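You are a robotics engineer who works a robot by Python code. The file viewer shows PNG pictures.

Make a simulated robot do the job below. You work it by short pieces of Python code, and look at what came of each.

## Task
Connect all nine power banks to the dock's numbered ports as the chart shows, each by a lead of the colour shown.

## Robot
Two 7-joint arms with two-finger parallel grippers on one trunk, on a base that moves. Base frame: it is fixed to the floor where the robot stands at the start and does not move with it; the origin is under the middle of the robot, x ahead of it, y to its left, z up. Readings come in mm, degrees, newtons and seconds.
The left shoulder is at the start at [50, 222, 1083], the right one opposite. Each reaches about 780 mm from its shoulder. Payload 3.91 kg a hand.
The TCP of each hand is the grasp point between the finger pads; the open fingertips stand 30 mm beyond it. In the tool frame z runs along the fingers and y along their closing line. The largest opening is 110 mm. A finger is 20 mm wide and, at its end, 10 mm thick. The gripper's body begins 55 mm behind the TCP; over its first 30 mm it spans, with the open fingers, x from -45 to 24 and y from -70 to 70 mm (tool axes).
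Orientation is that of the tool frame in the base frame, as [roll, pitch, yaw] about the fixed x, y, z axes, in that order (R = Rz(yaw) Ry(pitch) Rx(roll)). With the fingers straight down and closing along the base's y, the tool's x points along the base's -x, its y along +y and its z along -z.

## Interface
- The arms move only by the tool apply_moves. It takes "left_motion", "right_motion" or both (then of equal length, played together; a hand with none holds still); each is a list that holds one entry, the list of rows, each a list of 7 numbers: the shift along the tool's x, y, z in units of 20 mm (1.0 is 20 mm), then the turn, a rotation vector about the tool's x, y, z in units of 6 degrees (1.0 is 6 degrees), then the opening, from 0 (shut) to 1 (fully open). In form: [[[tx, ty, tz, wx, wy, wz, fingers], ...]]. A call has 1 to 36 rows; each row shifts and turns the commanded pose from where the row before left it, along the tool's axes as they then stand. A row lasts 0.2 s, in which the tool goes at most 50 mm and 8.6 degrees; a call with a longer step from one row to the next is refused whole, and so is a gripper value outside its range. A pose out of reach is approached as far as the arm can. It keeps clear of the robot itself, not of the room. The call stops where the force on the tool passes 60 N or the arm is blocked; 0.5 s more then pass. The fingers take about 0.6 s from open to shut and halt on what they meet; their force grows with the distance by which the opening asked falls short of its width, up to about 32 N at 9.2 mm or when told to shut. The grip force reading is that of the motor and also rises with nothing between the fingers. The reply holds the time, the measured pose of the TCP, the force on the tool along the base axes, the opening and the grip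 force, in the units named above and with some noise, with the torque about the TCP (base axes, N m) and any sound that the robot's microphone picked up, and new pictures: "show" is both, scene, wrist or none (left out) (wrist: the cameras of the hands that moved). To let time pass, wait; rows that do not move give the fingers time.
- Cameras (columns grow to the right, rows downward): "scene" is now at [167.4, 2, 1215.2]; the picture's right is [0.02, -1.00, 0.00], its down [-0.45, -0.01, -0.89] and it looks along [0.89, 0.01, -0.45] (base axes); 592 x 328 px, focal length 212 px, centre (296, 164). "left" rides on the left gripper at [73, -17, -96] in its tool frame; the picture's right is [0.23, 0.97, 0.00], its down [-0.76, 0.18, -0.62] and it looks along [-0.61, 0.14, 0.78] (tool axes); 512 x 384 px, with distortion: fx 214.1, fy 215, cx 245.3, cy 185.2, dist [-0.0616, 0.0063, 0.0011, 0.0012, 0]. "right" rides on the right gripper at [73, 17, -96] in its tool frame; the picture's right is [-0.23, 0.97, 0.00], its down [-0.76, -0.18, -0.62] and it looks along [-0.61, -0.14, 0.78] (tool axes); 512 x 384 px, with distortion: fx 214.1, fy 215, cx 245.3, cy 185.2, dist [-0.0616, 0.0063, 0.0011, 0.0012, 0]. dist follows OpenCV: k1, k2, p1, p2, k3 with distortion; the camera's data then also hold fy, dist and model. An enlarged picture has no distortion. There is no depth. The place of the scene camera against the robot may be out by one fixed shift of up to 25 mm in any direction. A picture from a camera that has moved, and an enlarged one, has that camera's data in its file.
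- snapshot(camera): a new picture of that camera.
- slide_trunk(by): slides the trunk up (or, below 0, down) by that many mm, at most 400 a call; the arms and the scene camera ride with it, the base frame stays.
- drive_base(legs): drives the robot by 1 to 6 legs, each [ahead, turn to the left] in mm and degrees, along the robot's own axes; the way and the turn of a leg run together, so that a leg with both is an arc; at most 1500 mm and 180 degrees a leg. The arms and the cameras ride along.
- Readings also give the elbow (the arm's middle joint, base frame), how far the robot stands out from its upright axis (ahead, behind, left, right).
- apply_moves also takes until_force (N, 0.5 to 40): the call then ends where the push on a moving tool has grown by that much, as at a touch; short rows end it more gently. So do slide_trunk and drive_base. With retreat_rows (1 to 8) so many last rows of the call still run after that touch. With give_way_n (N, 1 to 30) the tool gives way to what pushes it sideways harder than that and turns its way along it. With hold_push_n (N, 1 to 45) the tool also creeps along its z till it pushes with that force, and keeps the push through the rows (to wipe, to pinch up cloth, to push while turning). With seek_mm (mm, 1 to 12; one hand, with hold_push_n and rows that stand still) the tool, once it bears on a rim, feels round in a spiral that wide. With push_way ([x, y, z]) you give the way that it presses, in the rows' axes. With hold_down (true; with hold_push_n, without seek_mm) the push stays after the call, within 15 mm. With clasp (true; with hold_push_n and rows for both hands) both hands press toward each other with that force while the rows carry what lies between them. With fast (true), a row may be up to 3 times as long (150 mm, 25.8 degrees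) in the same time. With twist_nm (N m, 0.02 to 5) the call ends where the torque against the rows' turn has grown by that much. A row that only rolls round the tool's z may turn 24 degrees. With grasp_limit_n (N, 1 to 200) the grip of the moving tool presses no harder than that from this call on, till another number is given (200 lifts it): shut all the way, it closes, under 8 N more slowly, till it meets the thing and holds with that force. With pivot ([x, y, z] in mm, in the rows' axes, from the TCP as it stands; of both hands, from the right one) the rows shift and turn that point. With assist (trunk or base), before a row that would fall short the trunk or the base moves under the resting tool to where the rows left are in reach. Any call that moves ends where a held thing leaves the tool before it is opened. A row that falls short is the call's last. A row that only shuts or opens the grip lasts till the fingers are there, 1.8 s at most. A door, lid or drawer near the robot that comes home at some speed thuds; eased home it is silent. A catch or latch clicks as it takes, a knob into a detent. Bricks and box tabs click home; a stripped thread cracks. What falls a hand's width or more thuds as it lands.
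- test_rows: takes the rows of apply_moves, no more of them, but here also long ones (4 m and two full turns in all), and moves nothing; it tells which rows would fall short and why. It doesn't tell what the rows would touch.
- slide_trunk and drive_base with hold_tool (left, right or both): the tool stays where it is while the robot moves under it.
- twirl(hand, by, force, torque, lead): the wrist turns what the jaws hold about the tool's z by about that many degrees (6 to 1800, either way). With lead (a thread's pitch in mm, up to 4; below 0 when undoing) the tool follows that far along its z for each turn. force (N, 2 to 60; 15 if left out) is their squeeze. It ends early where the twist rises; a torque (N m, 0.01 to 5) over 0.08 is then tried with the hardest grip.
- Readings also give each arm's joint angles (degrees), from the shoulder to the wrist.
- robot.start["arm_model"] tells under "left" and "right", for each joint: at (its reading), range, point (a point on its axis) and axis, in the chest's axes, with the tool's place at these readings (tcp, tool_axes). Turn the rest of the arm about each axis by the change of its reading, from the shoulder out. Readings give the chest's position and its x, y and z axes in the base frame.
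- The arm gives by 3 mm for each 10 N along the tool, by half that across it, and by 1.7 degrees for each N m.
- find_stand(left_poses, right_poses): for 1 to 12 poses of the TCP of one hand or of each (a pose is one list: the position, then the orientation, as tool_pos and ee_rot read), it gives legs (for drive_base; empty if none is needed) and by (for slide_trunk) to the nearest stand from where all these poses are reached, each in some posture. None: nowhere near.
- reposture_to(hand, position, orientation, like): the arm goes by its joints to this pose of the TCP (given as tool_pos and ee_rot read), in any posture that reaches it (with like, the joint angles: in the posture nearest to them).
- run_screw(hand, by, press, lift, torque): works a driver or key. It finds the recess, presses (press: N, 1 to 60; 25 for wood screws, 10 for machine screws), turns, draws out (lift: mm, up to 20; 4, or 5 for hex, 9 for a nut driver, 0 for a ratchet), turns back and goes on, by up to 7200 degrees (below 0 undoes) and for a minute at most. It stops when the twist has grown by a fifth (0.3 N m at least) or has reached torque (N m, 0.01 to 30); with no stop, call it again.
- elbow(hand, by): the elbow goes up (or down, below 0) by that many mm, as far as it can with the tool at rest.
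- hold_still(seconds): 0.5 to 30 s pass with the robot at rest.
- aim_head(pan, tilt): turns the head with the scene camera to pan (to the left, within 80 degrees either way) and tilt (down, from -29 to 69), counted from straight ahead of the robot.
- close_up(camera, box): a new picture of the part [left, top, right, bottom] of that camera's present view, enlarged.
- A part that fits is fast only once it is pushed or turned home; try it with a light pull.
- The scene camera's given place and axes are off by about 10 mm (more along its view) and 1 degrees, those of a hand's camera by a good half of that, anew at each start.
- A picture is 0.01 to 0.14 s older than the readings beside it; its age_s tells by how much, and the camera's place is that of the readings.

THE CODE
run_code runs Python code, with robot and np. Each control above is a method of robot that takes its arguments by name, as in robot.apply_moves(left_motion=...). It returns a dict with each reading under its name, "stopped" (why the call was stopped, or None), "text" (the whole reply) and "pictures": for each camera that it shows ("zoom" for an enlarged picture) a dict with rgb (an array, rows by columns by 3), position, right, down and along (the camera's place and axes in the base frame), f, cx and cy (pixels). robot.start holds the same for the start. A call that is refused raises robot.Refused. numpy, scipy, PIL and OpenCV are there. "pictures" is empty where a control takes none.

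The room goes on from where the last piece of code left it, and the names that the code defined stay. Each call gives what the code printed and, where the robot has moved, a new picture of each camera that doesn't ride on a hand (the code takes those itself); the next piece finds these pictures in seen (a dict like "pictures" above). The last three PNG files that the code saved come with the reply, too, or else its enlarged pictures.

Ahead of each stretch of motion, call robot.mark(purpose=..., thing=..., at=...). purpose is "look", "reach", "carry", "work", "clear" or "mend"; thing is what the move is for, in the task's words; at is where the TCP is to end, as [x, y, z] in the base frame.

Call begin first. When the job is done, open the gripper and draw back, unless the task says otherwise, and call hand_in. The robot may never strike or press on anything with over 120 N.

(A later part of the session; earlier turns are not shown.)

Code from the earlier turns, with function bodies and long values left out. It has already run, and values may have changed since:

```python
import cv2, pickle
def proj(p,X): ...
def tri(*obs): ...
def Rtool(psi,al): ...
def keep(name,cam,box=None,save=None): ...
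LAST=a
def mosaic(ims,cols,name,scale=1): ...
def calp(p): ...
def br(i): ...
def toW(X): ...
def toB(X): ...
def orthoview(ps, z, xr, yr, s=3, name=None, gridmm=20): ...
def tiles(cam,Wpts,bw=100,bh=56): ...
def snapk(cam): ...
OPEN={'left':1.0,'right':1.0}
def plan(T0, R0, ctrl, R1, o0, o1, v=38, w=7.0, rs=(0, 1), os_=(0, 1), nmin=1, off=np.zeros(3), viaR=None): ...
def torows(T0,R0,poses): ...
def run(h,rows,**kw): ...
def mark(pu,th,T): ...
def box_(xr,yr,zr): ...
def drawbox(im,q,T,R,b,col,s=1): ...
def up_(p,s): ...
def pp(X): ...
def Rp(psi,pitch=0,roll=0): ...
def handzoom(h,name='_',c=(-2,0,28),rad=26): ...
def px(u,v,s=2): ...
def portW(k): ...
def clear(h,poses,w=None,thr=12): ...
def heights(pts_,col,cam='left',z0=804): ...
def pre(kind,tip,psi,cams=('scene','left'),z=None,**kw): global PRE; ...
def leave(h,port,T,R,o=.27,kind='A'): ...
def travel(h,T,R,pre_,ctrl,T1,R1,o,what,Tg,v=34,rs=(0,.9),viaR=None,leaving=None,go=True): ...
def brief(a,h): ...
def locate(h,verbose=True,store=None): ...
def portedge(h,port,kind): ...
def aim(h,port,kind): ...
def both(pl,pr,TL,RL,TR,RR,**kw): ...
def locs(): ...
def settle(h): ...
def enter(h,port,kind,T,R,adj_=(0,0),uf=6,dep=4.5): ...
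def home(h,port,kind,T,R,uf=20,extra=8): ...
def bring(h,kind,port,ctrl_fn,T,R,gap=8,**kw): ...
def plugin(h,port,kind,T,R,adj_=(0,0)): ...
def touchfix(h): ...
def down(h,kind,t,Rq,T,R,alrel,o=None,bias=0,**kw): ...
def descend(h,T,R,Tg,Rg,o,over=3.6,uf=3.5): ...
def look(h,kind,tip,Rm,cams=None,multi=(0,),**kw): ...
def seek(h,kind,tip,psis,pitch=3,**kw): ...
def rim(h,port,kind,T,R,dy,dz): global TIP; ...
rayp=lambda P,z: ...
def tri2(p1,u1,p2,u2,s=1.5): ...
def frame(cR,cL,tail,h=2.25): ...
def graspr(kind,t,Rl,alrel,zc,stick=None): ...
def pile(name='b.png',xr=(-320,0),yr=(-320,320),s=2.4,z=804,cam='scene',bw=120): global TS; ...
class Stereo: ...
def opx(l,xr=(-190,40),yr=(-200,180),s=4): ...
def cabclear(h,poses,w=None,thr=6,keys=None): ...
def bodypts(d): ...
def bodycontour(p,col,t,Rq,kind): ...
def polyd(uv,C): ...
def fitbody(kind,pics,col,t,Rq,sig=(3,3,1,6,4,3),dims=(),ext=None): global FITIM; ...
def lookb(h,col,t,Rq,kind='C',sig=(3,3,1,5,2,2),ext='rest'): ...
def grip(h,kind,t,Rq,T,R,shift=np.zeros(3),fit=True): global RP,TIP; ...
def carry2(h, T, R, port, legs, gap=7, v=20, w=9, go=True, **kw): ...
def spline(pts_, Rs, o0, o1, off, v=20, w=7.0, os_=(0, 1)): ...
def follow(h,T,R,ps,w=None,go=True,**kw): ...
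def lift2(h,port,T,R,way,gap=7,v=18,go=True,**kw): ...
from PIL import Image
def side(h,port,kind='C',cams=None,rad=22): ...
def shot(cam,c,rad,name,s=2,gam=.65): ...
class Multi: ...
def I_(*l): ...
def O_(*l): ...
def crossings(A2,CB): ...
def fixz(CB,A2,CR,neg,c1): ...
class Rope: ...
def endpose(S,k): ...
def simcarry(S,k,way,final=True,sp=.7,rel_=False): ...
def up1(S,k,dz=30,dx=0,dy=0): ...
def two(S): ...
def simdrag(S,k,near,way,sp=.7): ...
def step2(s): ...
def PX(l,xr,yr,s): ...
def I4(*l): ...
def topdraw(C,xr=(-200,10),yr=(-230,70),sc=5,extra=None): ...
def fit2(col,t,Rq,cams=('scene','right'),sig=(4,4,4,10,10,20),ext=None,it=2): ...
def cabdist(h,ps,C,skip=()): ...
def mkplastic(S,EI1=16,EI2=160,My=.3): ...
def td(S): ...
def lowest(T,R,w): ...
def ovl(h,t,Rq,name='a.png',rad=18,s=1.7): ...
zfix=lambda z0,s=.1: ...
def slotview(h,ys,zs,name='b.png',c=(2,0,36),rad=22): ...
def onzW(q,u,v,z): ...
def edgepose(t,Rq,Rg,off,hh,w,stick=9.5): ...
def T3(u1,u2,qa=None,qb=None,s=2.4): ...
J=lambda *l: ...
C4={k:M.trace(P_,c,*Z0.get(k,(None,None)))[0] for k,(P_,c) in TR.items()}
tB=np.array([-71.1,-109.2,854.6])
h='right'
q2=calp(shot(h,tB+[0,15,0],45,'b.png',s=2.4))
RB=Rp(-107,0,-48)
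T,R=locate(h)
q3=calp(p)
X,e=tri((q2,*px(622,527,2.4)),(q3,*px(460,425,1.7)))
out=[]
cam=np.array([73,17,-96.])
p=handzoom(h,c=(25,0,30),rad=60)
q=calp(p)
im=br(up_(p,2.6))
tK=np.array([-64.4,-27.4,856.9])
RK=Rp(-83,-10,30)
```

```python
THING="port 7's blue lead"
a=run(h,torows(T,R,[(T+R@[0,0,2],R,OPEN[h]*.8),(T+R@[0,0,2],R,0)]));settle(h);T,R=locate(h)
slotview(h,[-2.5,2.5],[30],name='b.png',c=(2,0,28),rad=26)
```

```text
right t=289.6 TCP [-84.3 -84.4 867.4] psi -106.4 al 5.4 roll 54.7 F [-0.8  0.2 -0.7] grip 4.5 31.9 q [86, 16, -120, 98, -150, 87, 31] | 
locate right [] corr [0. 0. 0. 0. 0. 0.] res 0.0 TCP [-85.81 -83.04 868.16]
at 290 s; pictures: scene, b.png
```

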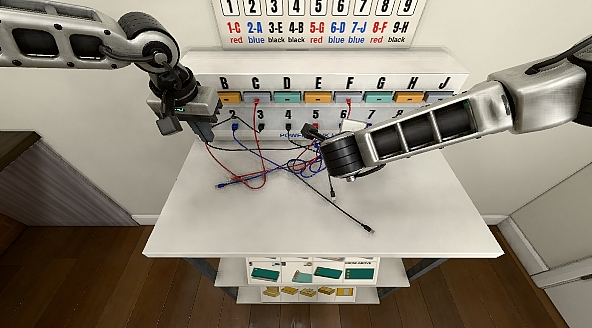

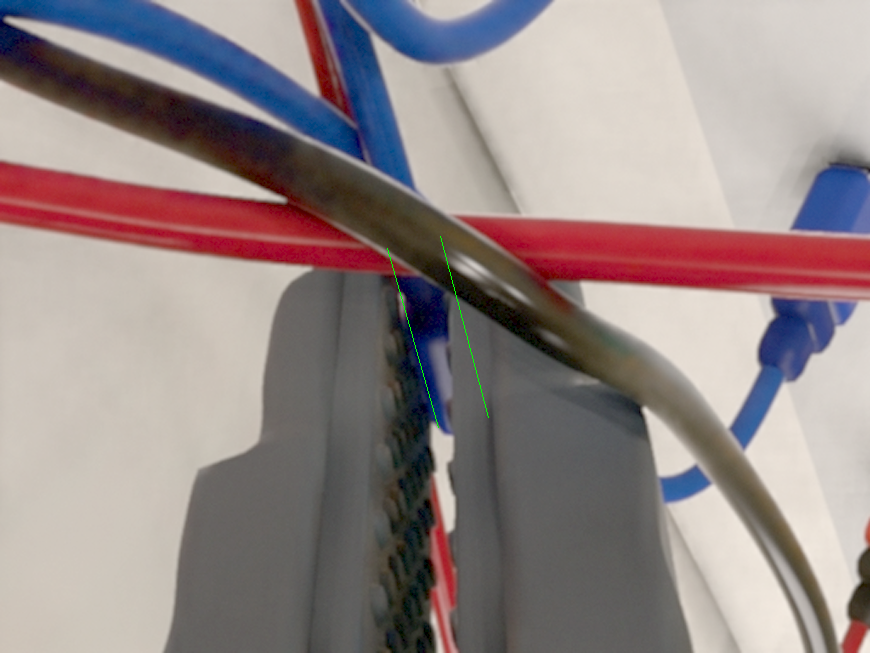

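```python
OFF=np.array([0,0,27.]);c0=T+R@OFF;print(c0)
G=lambda psi,roll,al=5:Rp(psi,0,roll)@Rtool(0,al)
pts_=[c0,[-92,-97,861],[-118,-135,864],[-155,-200,855],[-192,-262,840]];Rs=[R,G(-107,52),G(-110,40),G(-115,15),G(-118,0)]
ps=spline(pts_,Rs,0,0,OFF,v=14)
mark('carry',"port 7's blue lead, out of the bundle",ps[-1][0]);cabdist(h,ps,{k:C4[k] for k in('K2','R2','R3','K2c')})
n1=int(len(ps)*.55);print(len(ps),ps[n1-1][0]+ps[n1-1][1]@OFF)
follow(h,T,R,ps,5,go=False)
a=run(h,torows(T,R,ps[:n1]),until_force=6);settle(h);locs();T,R=locate(h);print(LAST['left_force'])
Image.fromarray(br(up_(snapk(h),2))).save('a.png');shot('scene',[-85,-40,845],90,'b.png',s=2.4)
```

```text
[-65.47 -91.73 852.68]
cables {('fing', 'K2'): (3.9, 0)}
15 [-141.   -175.04  859.61]
clearance {} of 15
right t=294.9 TCP [-148.9 -168.3  882.9] psi -113.3 al 4.8 roll 24.2 F [0.6 0.2 1. ] grip 4.5 31.9 q [92, 40, -112, 111, -121, 79, 14] | 
scene corr [-0.01  0.09  0.01 -0.   -0.    0.01] 5
locate right [] corr [0. 0. 0. 0. 0. 0.] res 0.0 TCP [-150.6  -168.15  884.3 ]
[-0.1, -0.2, -0.1]
at 295 s; pictures: scene, a.png, b.png
```

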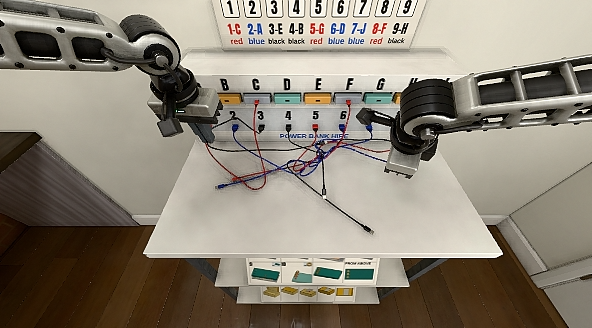

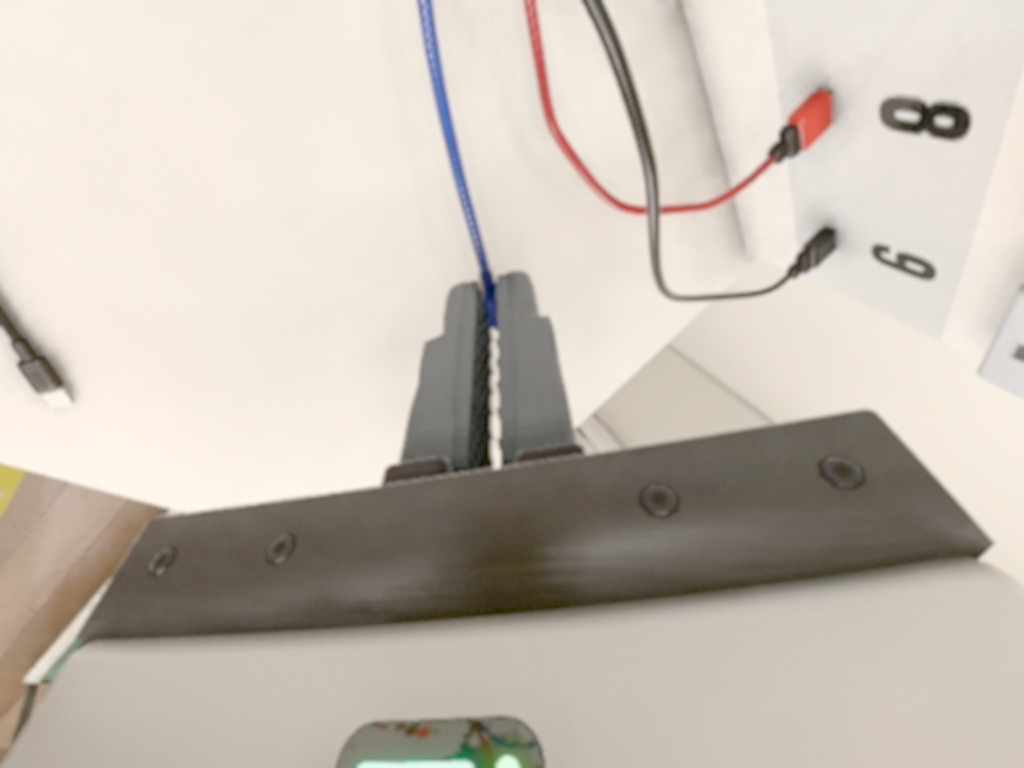

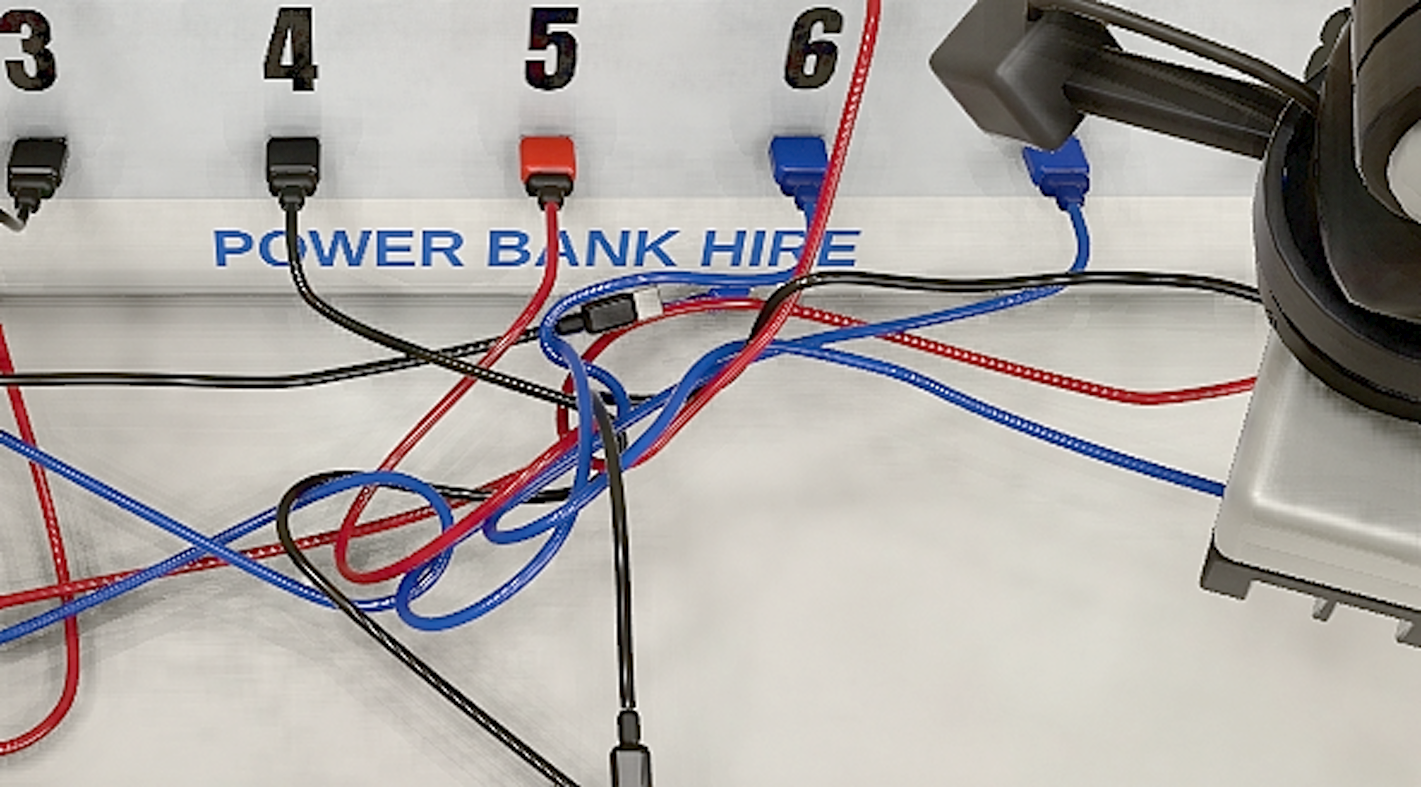

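```python
c0=T+R@OFF;print(c0)
ps=spline([c0,[-152,-172,838],[-156,-160,807.5]],[R,G(-115,8,5),G(-116,0,6)],0,0,OFF,v=14)
mark('carry',"port 7's blue lead, small plug to the open table",ps[-1][0])
a=follow(h,T,R,ps+[(ps[-1][0],ps[-1][1],.22)],5);locs();T,R=locate(h)
slotview(h,[-12,12],[30],name='a.png',c=(2,0,30),rad=32);shot('scene',[-110,-80,835],100,'b.png',s=2.4)
```

```text
[-141.35 -174.54  859.75]
clearance {('fing', 'table'): (4.5, 5)} of 6
right t=296.5 TCP [-152.8 -156.9  834.6] psi -115.9 al 5.5 roll 0.0 F [0.2 0.3 0.2] grip 24.5 0.1 q [84, 36, -107, 92, -96, 75, -5] | 
scene corr [-0.01  0.08 -0.11 -0.   -0.    0.01] 5
locate right [] corr [0. 0. 0. 0. 0. 0.] res 0.0 TCP [-153.92 -156.75  834.75]
at 301 s; pictures: scene, a.png, b.png
```

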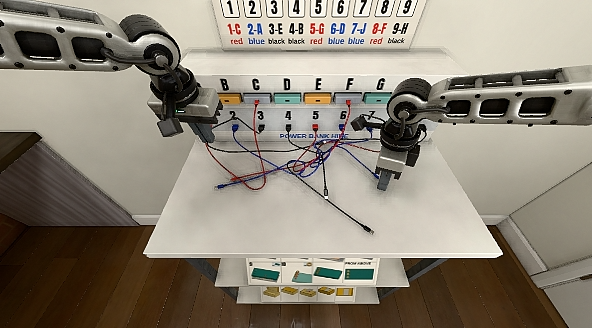

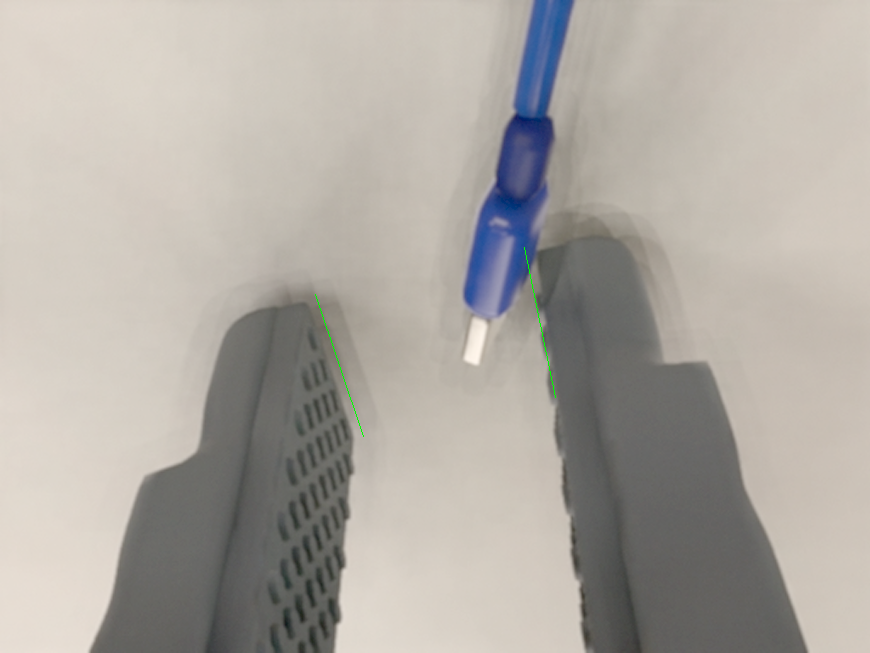

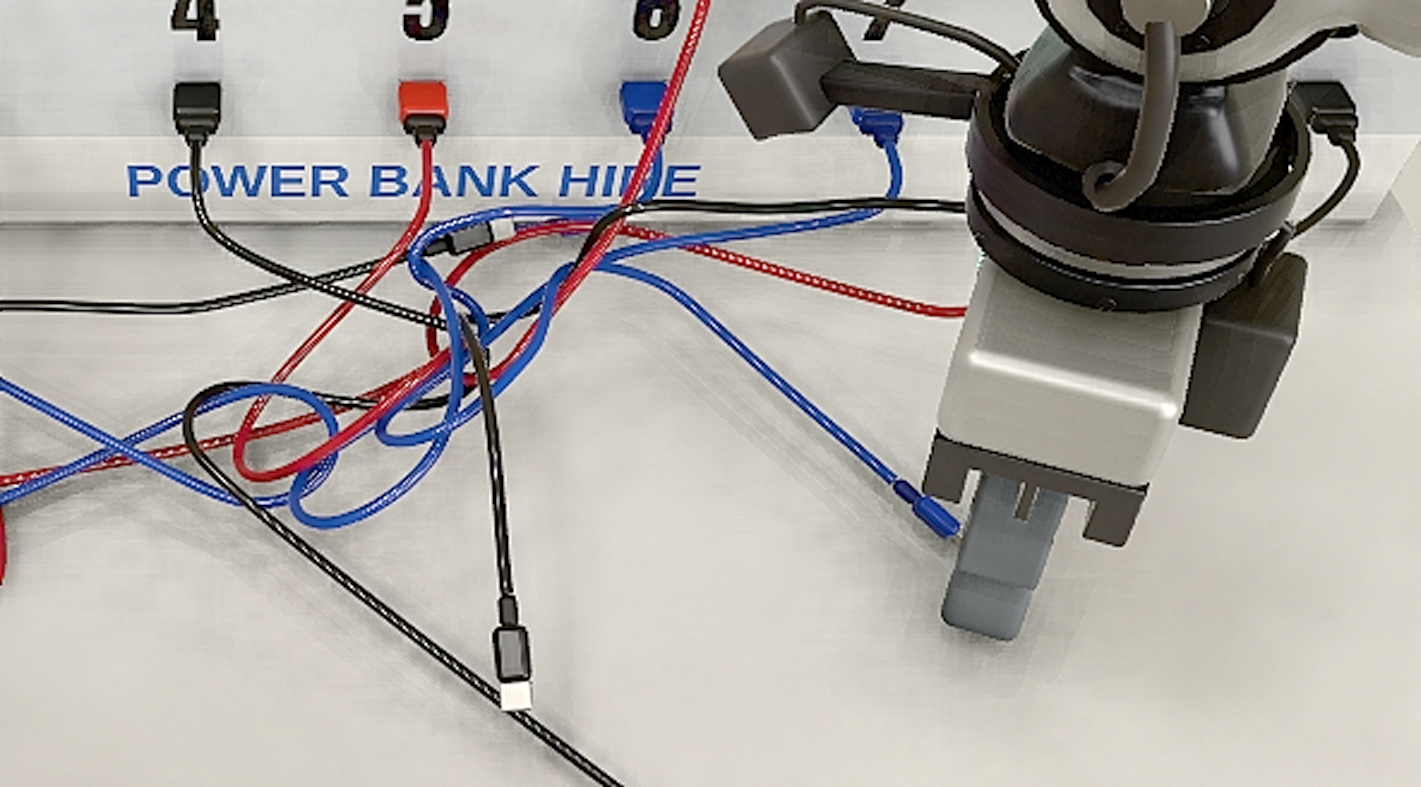

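```python
locate('left');q1=calp(shot('scene',[-66,-15,850],26,'a.png',s=2.4));q2=calp(shot('left',[-66,5,850],40,'b.png',s=2.4))
Image.fromarray(br(up_(snapk('right'),2))).save('c.png')
```

```text
locate left ['D'] corr [-0.04  0.05 -0.06 -0.   -0.   -0.  ] res 0.0 TCP [-102.56  250.14  924.52]
at 301 s; pictures: a.png, b.png, c.png
```

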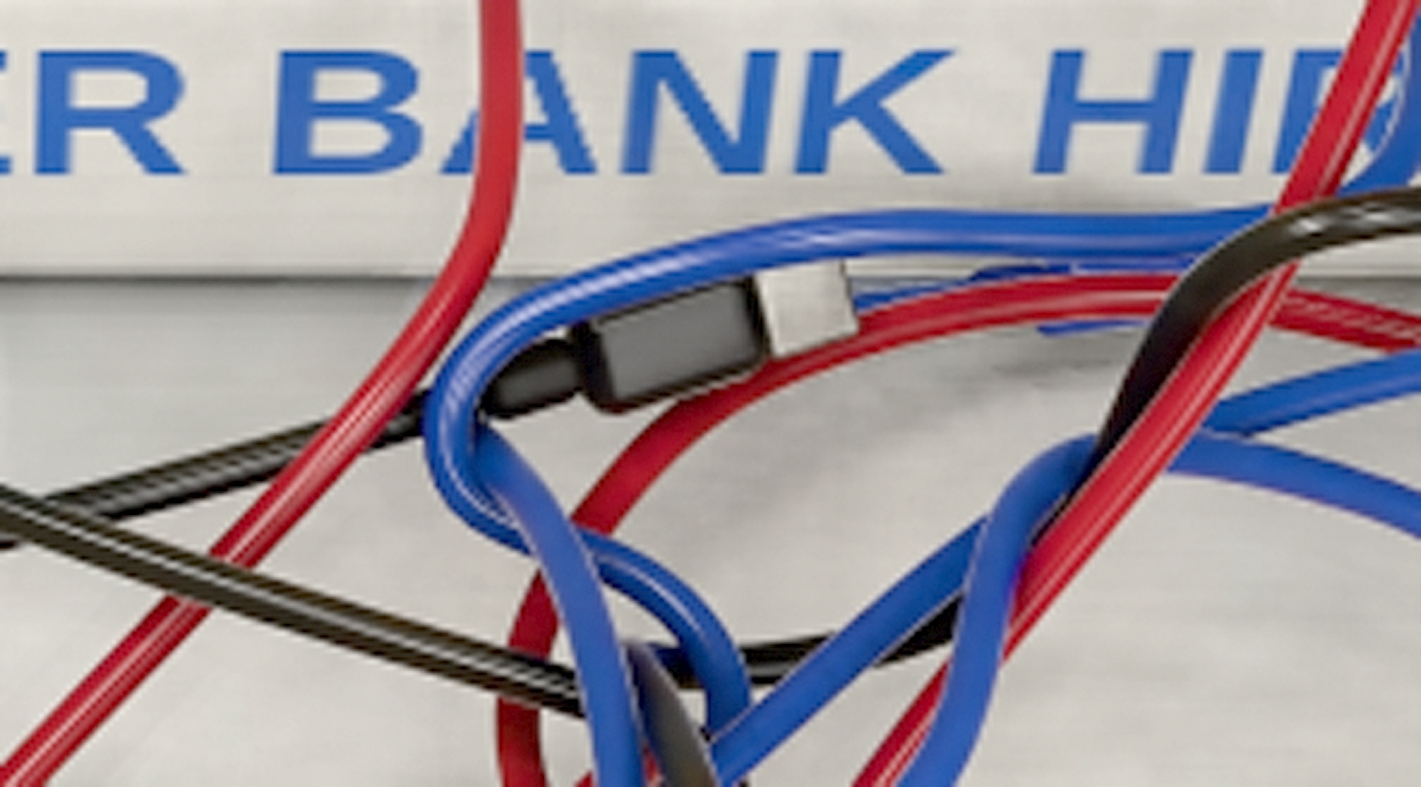

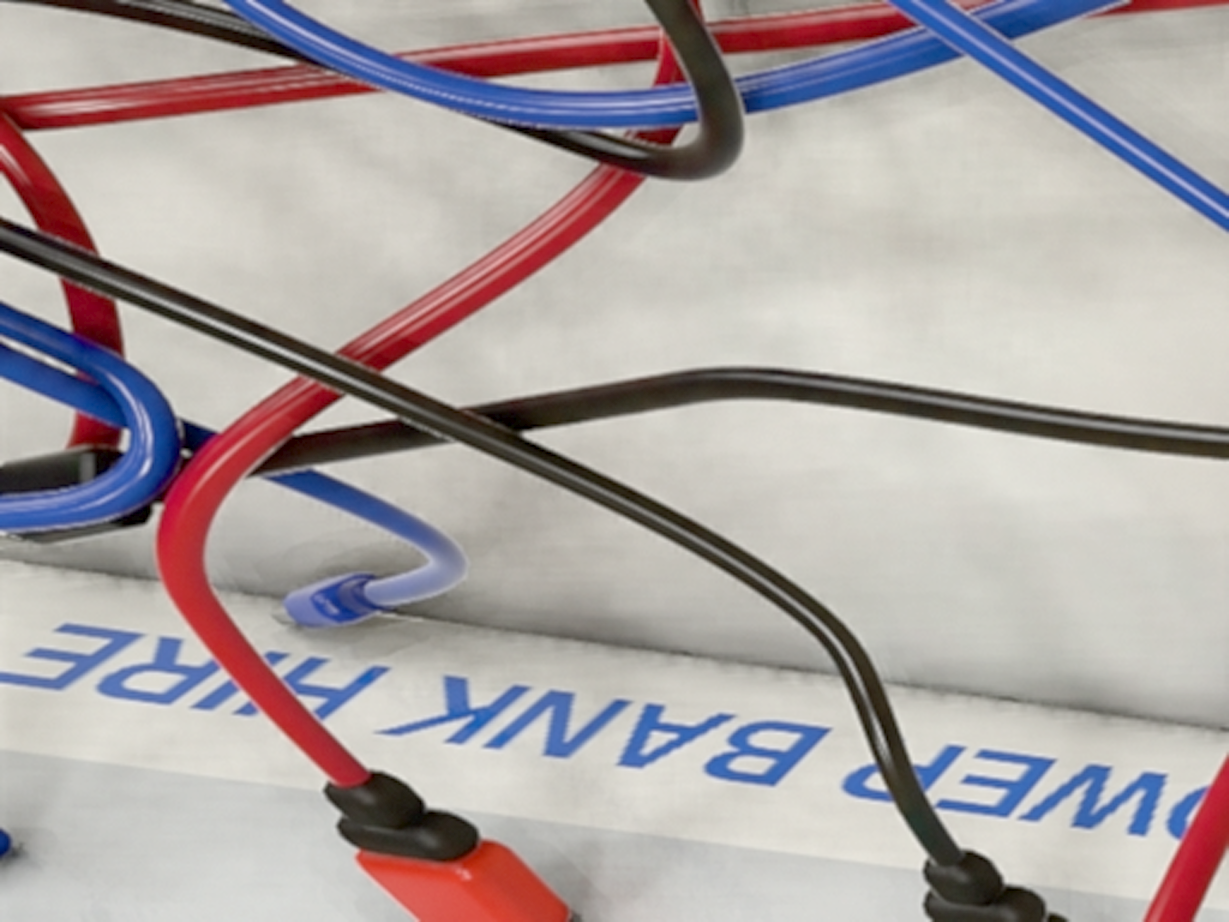

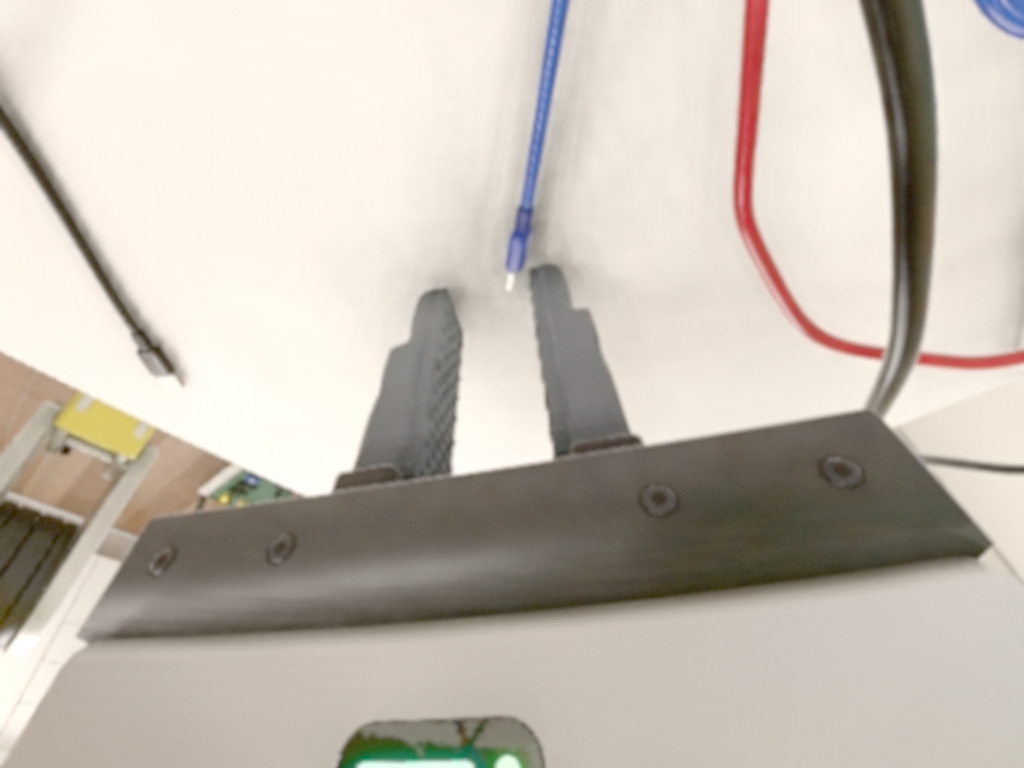

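```python
locs();locate('left')
TA=tiles('scene',[[120,-340,800],[120,380,800],[-300,-340,800],[-300,320,800]],120,66)
TC=[keep('_','left',[u,v,u+170,v+128]) for u in(0,114,228,342) for v in(0,100)]
M=Multi(TA,[TC],xr=(-300,200),yr=(-380,440))
im=orthoview(TA,804,(-220,120),(-60,380),3.2,'a.png')
Image.fromarray(br(up_(snapk('left'),2.4))).save('b.png')
TL,RL=locate('left');print(TL,TL+RL@[0,0,30],LAST['left_joints'] if 'left_joints' in LAST else [k for k in LAST if k.startswith('left')])
```

```text
scene corr [-0.01  0.07 -0.06 -0.   -0.    0.01] 5
locate left ['D'] corr [-0.04  0.05 -0.06 -0.   -0.   -0.  ] res 0.0 TCP [-102.56  250.14  924.52]
locate left ['D'] corr [-0.04  0.05 -0.06 -0.   -0.   -0.  ] res 0.0 TCP [-102.56  250.14  924.52]
[-102.56  250.14  924.52] [-96.43 249.72 895.15] ['left_tool_pos', 'left_ee_rot', 'left_force', 'left_wrist_torque', 'left_grip_width', 'left_grip_force', 'left_joint angles', 'left_elbow']
at 301 s; pictures: a.png, b.png
```

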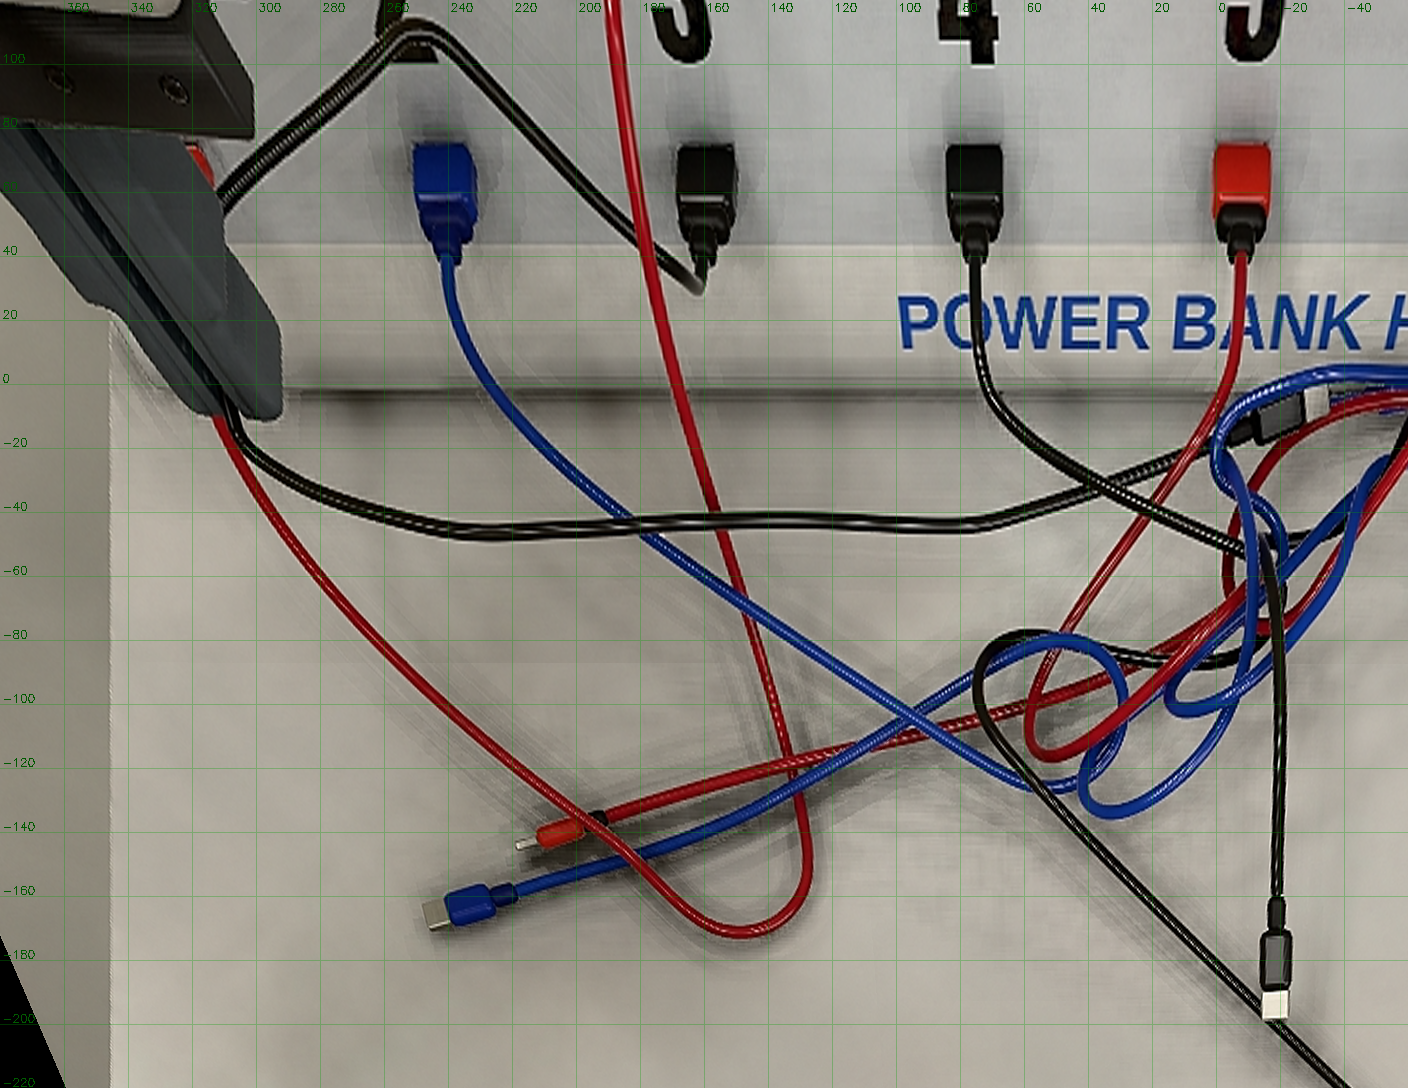

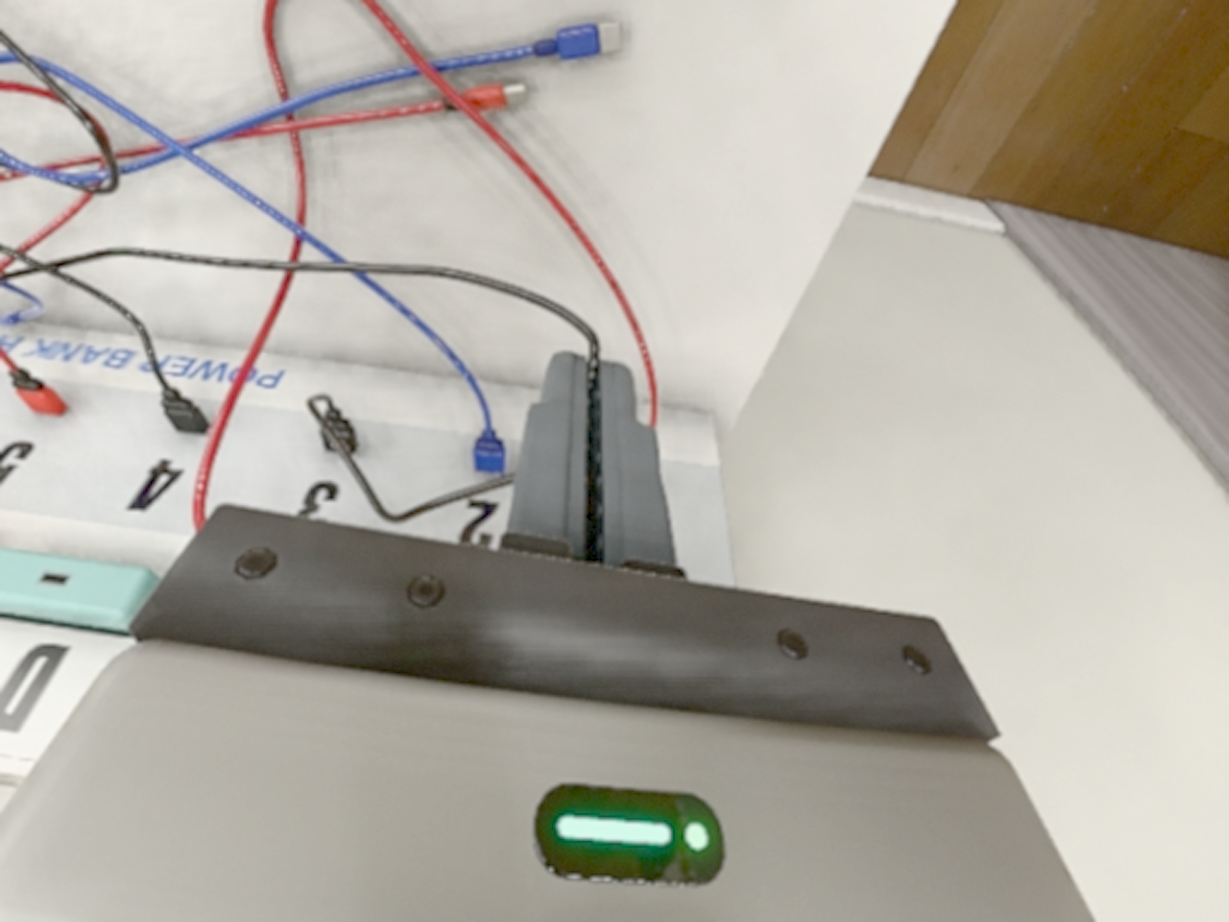

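```python
J=lambda *l:PX(l,(-220,120),(-60,380),3.2)
TR={'K1':(J(228,405,240,445,290,485,380,515,480,533,600,528,720,520,850,522,970,525,1080,495,1200,450,1260,428,1325,403),'k'),
'K2':(J(705,262,698,290,640,238,560,150,480,65,430,30,390,40,330,95,270,148,228,200),'k'),
'R2':(J(613,0,630,140,660,310,700,460,740,600,780,720,805,830,800,895,750,933,690,910,600,820,480,720,360,605,270,500,220,420),'r'),
'B1':(J(448,262,460,330,510,410,580,478,680,560,800,640,900,710,980,765,1050,787,1100,760,1122,700,1100,655,1050,638,990,665,900,725,800,785,680,835,580,872,500,895,425,917),'b'),
'K3':(J(975,262,980,350,1010,420,1080,470,1160,512,1245,555),'k'),
'R1':(J(1242,262,1238,350,1205,430,1140,520,1075,615,1040,680,1030,735,1055,757,1110,725,1180,650,1240,590),'r'),
'R3':(J(1230,590,1160,650,1060,700,940,730,800,762,700,790,600,820,517,846),'r')}
Z0={'K1':(895,None),'K2':(858,None),'B1':(857,None),'K3':(857,None),'R1':(857,None)}
C5={k:M.trace(P_,c,*Z0.get(k,(None,None)))[0] for k,(P_,c) in TR.items()}
Image.fromarray(topdraw(C5,xr=(-200,10),yr=(-40,300),sc=4.2)).save('a.png')
for k in C5: print(k,[tuple(int(round(x)) for x in p) for p in C5[k][::6]])
print(LAST['left_joint angles'])
```

```text
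K1 [(-106, 252, 896), (-119, 246, 896), (-115, 241, 885), (-111, 232, 875), (-110, 219, 870), (-108, 206, 866), (-104, 192, 862), (-102, 177, 861), (-99, 161, 860), (-96, 146, 858), (-93, 131, 855), (-89, 116, 850), (-85, 100, 846), (-85, 83, 845), (-84, 67, 845), (-79, 51, 845), (-74, 36, 845), (-69, 20, 846), (-63, 5, 846), (-59, -10, 847), (-53, -25, 847)]
K2 [(-27, 145, 859), (-43, 150, 868), (-40, 159, 877), (-41, 166, 887), (-46, 171, 899), (-45, 178, 906), (-45, 184, 913), (-47, 193, 919), (-58, 203, 924), (-65, 213, 922), (-71, 224, 920), (-80, 233, 920)]
R2 [(-64, 144, 937), (-71, 144, 932), (-75, 145, 926), (-79, 145, 919), (-82, 146, 911), (-84, 146, 902), (-86, 146, 892), (-88, 145, 881), (-90, 144, 869), (-92, 143, 856), (-96, 142, 845), (-101, 140, 833), (-107, 137, 822), (-116, 133, 812), (-128, 130, 807), (-144, 128, 803), (-160, 132, 802), (-170, 147, 802), (-165, 163, 804), (-156, 176, 808), (-143, 188, 808), (-129, 201, 807), (-114, 217, 802), (-103, 232, 802), (-95, 243, 808), (-91, 251, 816), (-87, 258, 826), (-83, 265, 834), (-79, 270, 844), (-74, 275, 852)]
B1 [(-27, 215, 858), (-45, 212, 860), (-56, 206, 858), (-65, 198, 855), (-72, 188, 851), (-80, 177, 848), (-89, 165, 847), (-98, 152, 846), (-103, 140, 841), (-108, 127, 837), (-117, 113, 837), (-127, 99, 837), (-136, 86, 837), (-145, 72, 836), (-152, 56, 836), (-147, 40, 836), (-132, 31, 836), (-116, 35, 836), (-106, 50, 833), (-106, 66, 827), (-109, 81, 820), (-115, 96, 815), (-121, 111, 811), (-127, 127, 808), (-134, 143, 807), (-140, 160, 806), (-145, 178, 804), (-150, 195, 803), (-155, 213, 802), (-161, 230, 804), (-168, 246, 806)]
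K3 [(-26, 72, 858), (-42, 72, 858), (-53, 69, 853), (-62, 60, 849), (-69, 46, 847), (-77, 32, 846), (-84, 17, 846), (-91, 2, 846)]
R1 [(-26, -1, 858), (-41, -1, 857), (-56, 3, 857), (-67, 9, 852), (-74, 18, 846), (-79, 27, 839), (-85, 37, 831), (-92, 46, 822), (-104, 54, 818), (-124, 58, 821), (-133, 44, 825), (-122, 30, 828), (-110, 18, 828), (-98, 7, 828)]
R3 [(-85, -1, 826), (-96, 11, 825), (-98, 25, 816), (-101, 41, 810), (-104, 58, 807), (-109, 76, 808), (-114, 94, 809), (-117, 112, 808), (-122, 129, 809), (-127, 147, 809), (-131, 165, 807), (-136, 182, 807), (-142, 199, 808), (-148, 216, 809)]
[103.9, 45.2, -118.7, 96.9, -91.2, 62.2, -134.0]
at 301 s; pictures: a.png
```

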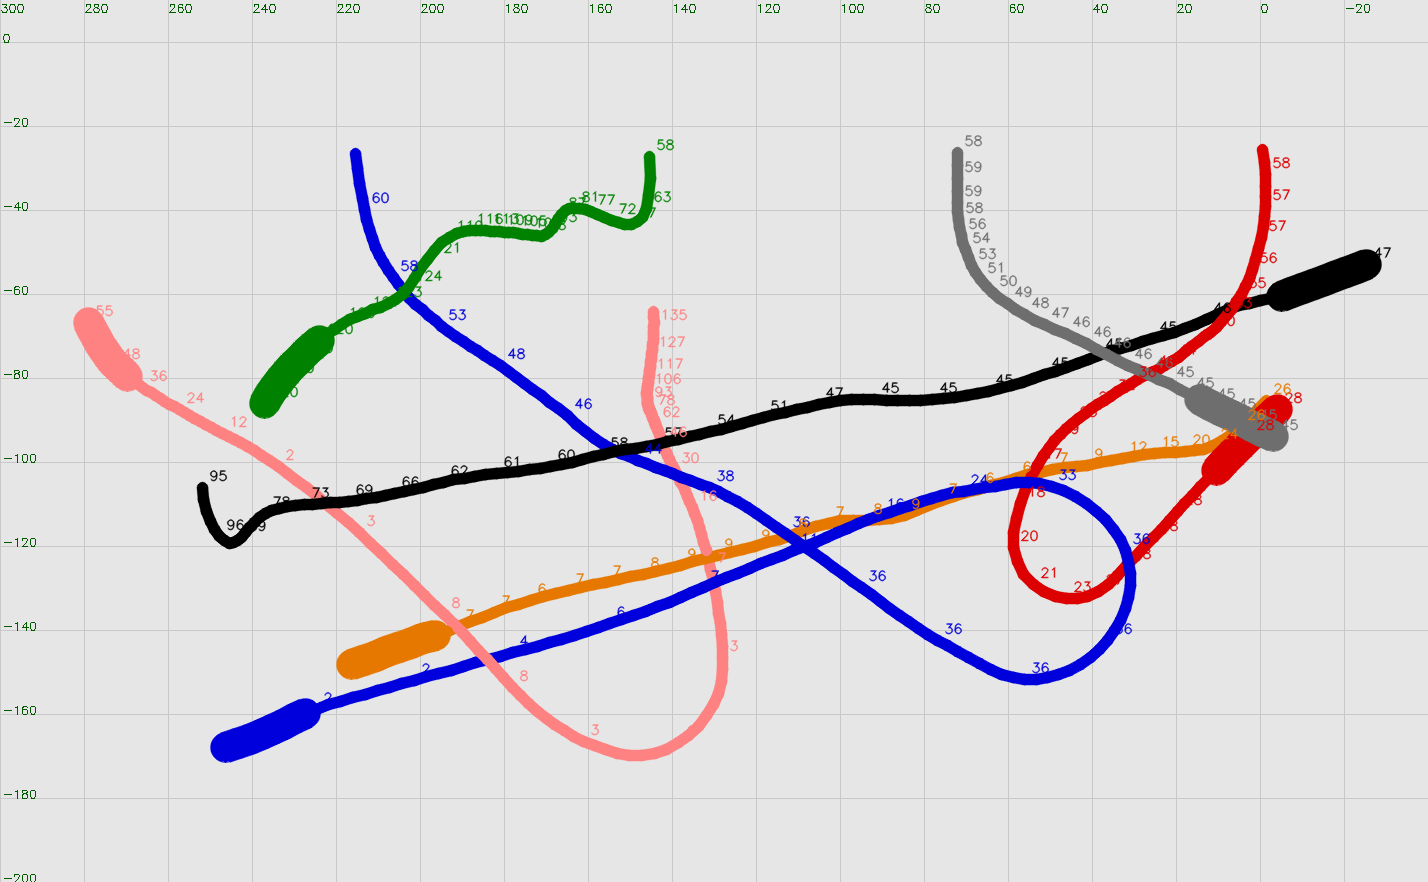

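```python
h='left';T,R=locate(h,False)
Rg=Rp(100,0,-18)@Rtool(0,0);print(Rg[:,2])
c=np.array([-86,97,846.]);Tg=c-Rg@[0,0,26];Tpre=Tg-Rg[:,2]*32
z=R[:,2];pre_=[(T,R,.2),(T-z*18+[0,2,0],R,.22),(T-z*38+[-3,2,0],R,.22)]
Ts=pre_[-1][0];ctrl=[Ts+[-20,-10,25],[-165,170,985],Tpre-Rg[:,2]*55]
ps2=plan(Ts,R,ctrl+[Tpre],Rg,.22,.16,v=34,rs=(0.05,.9));clear(h,ps2+[(Tg,Rg,.16)],thr=25);cabdist(h,ps2,C5);cabdist(h,[(Tg,Rg,.16)],C5)
travel(h,T,R,pre_,ctrl,Tpre,Rg,.16,"port 3's black lead",Tg,rs=(0.05,.9),go=False)
```

```text
[ 0.3   0.05 -0.95]
clearance {} of 23
cables {}
cables {('fing', 'K1'): (7.4, 0)}
clearance {} of 22
at 301 s; pictures: scene, 2627_zoom.png, 2628_zoom.png
```

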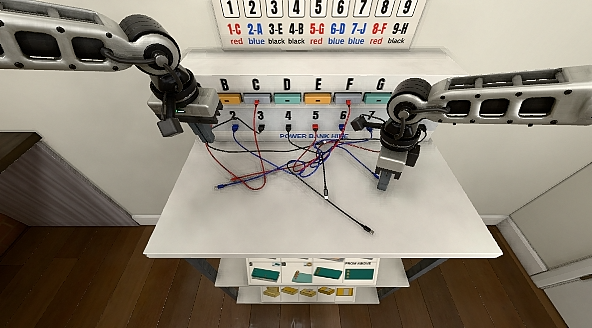

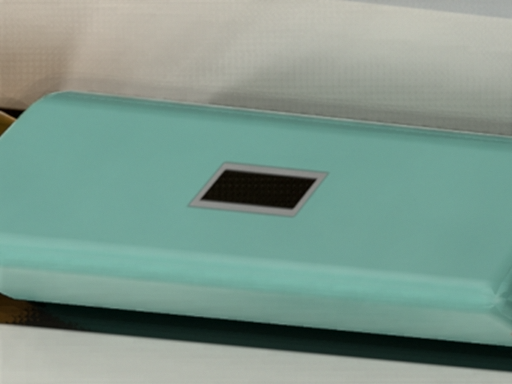

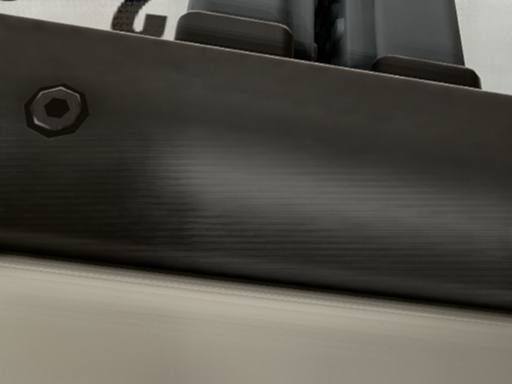

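```python
mark('clear',"port 3's black lead",ps2[1][0])
a=run(h,torows(T,R,pre_+ps2[:2]));settle(h);T,R=locate(h,False)
Image.fromarray(br(up_(snapk(h),2))).save('a.png');shot('scene',[-85,130,865],130,'b.png',s=2.4)
```

```text
left t=302.4 TCP [-120.5  248.5  967.3] psi -2.1 al 12.0 roll -0.5 F [ 0.2 -0.4  0.7] grip 23.6 0.0 q [109, 48, -116, 102, -89, 68, -130] |
at 302 s; pictures: scene, a.png, b.png
```

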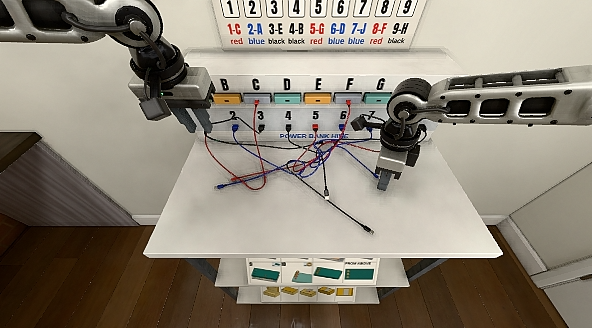

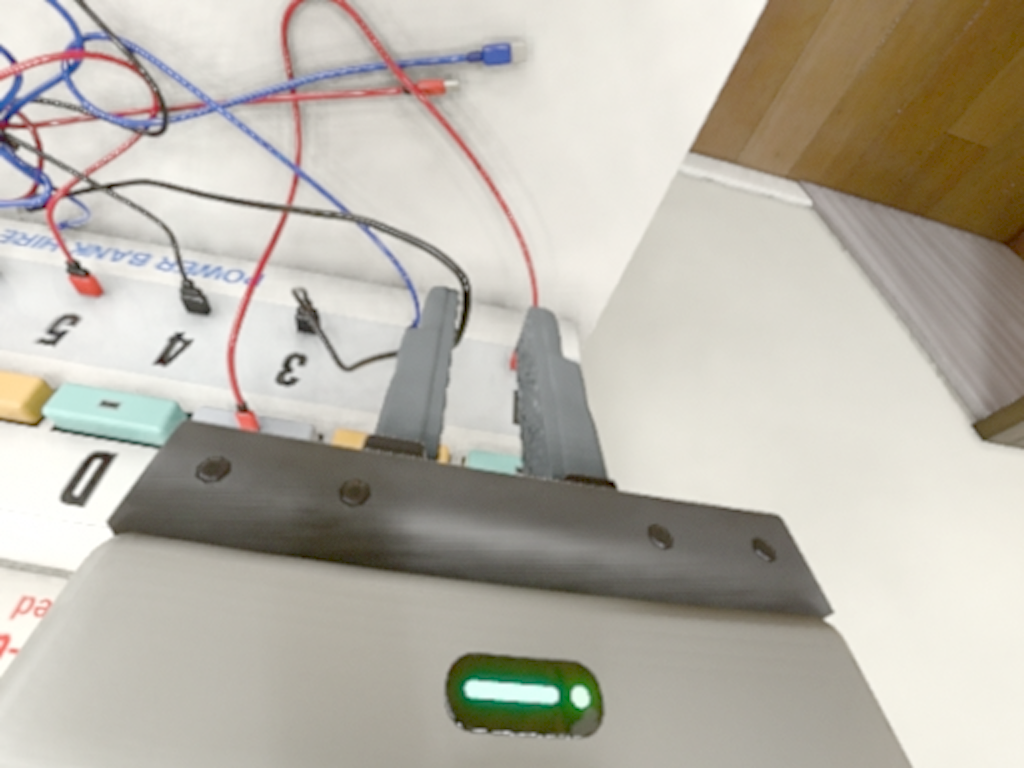

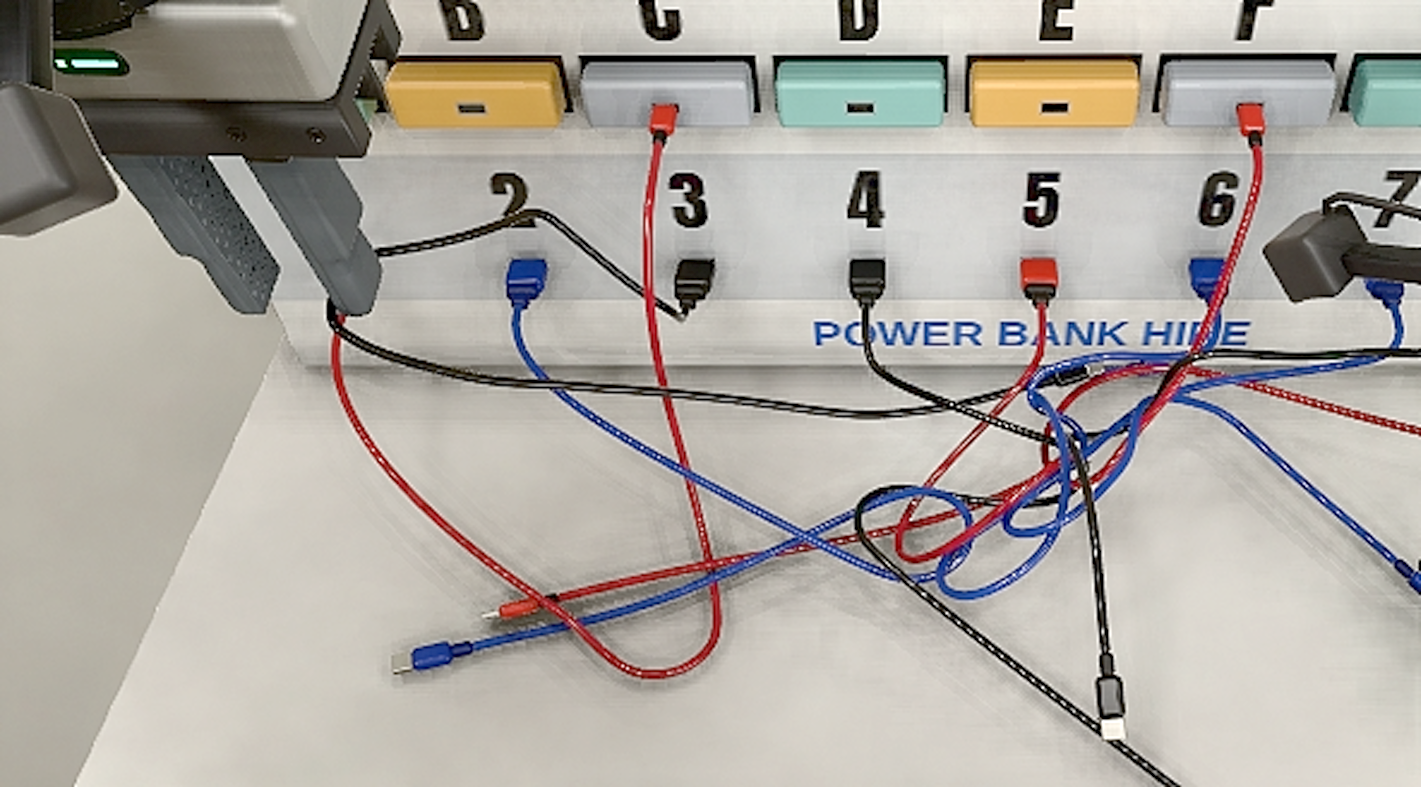

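```python
def retrace(spec,name='scene',cams=('left',),box=((60,-340),(-300,340))):
    global TA,M
    TA=tiles('scene',[[box[0][0],box[0][1],800],[box[0][0],box[1][1],800],[box[1][0],box[0][1],800],[box[1][0],box[1][1],800]],120,66)
    M=Multi(TA,[[keep('_',c,[u,v,u+170,v+128]) for u in(0,114,228,342) for v in(0,100,170)] for c in cams],xr=(-300,200),yr=(-440,440))
def onS(q,l,s=2.4): return [tuple(onzW(q,*px(u,v,s),804)[:2]) for u,v in zip(l[::2],l[1::2])]
locs();q1=calp(shot('scene',[-85,130,865],130,'b.png',s=2.4));retrace(None)
Y=M.trace(onS(q1,[335,322,380,352,450,374,540,385,650,393,760,404,865,415,930,409,990,394,1040,382]),'k')[0]
print([tuple(int(round(x)) for x in p) for p in Y[::4]])
c=Y[np.abs(Y[:,1]-100).argmin()];d=Y[np.abs(Y[:,1]-115).argmin()]-Y[np.abs(Y[:,1]-85).argmin()];print(c,np.degrees(np.arctan2(d[1],d[0])),np.degrees(np.arcsin(d[2]/np.linalg.norm(d))))
C5['K1']=Y
```

```text
scene corr [-0.07  0.13  0.02 -0.    0.   -0.01] 5
[(-123, 239, 934), (-123, 236, 929), (-124, 232, 924), (-125, 226, 922), (-126, 220, 919), (-125, 214, 915), (-124, 207, 912), (-123, 200, 909), (-121, 192, 906), (-119, 184, 903), (-116, 177, 899), (-113, 169, 895), (-111, 160, 892), (-108, 152, 888), (-105, 143, 884), (-103, 134, 881), (-100, 125, 877), (-97, 116, 873), (-95, 107, 869), (-94, 97, 866), (-93, 87, 863), (-91, 77, 860), (-88, 67, 857), (-84, 56, 854), (-80, 45, 852), (-77, 35, 852), (-73, 25, 852), (-68, 15, 852), (-65, 5, 852)]
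[-94.21  99.44 866.75] 98.39445637470452 18.199026863082967
at 302 s; pictures: b.png
```

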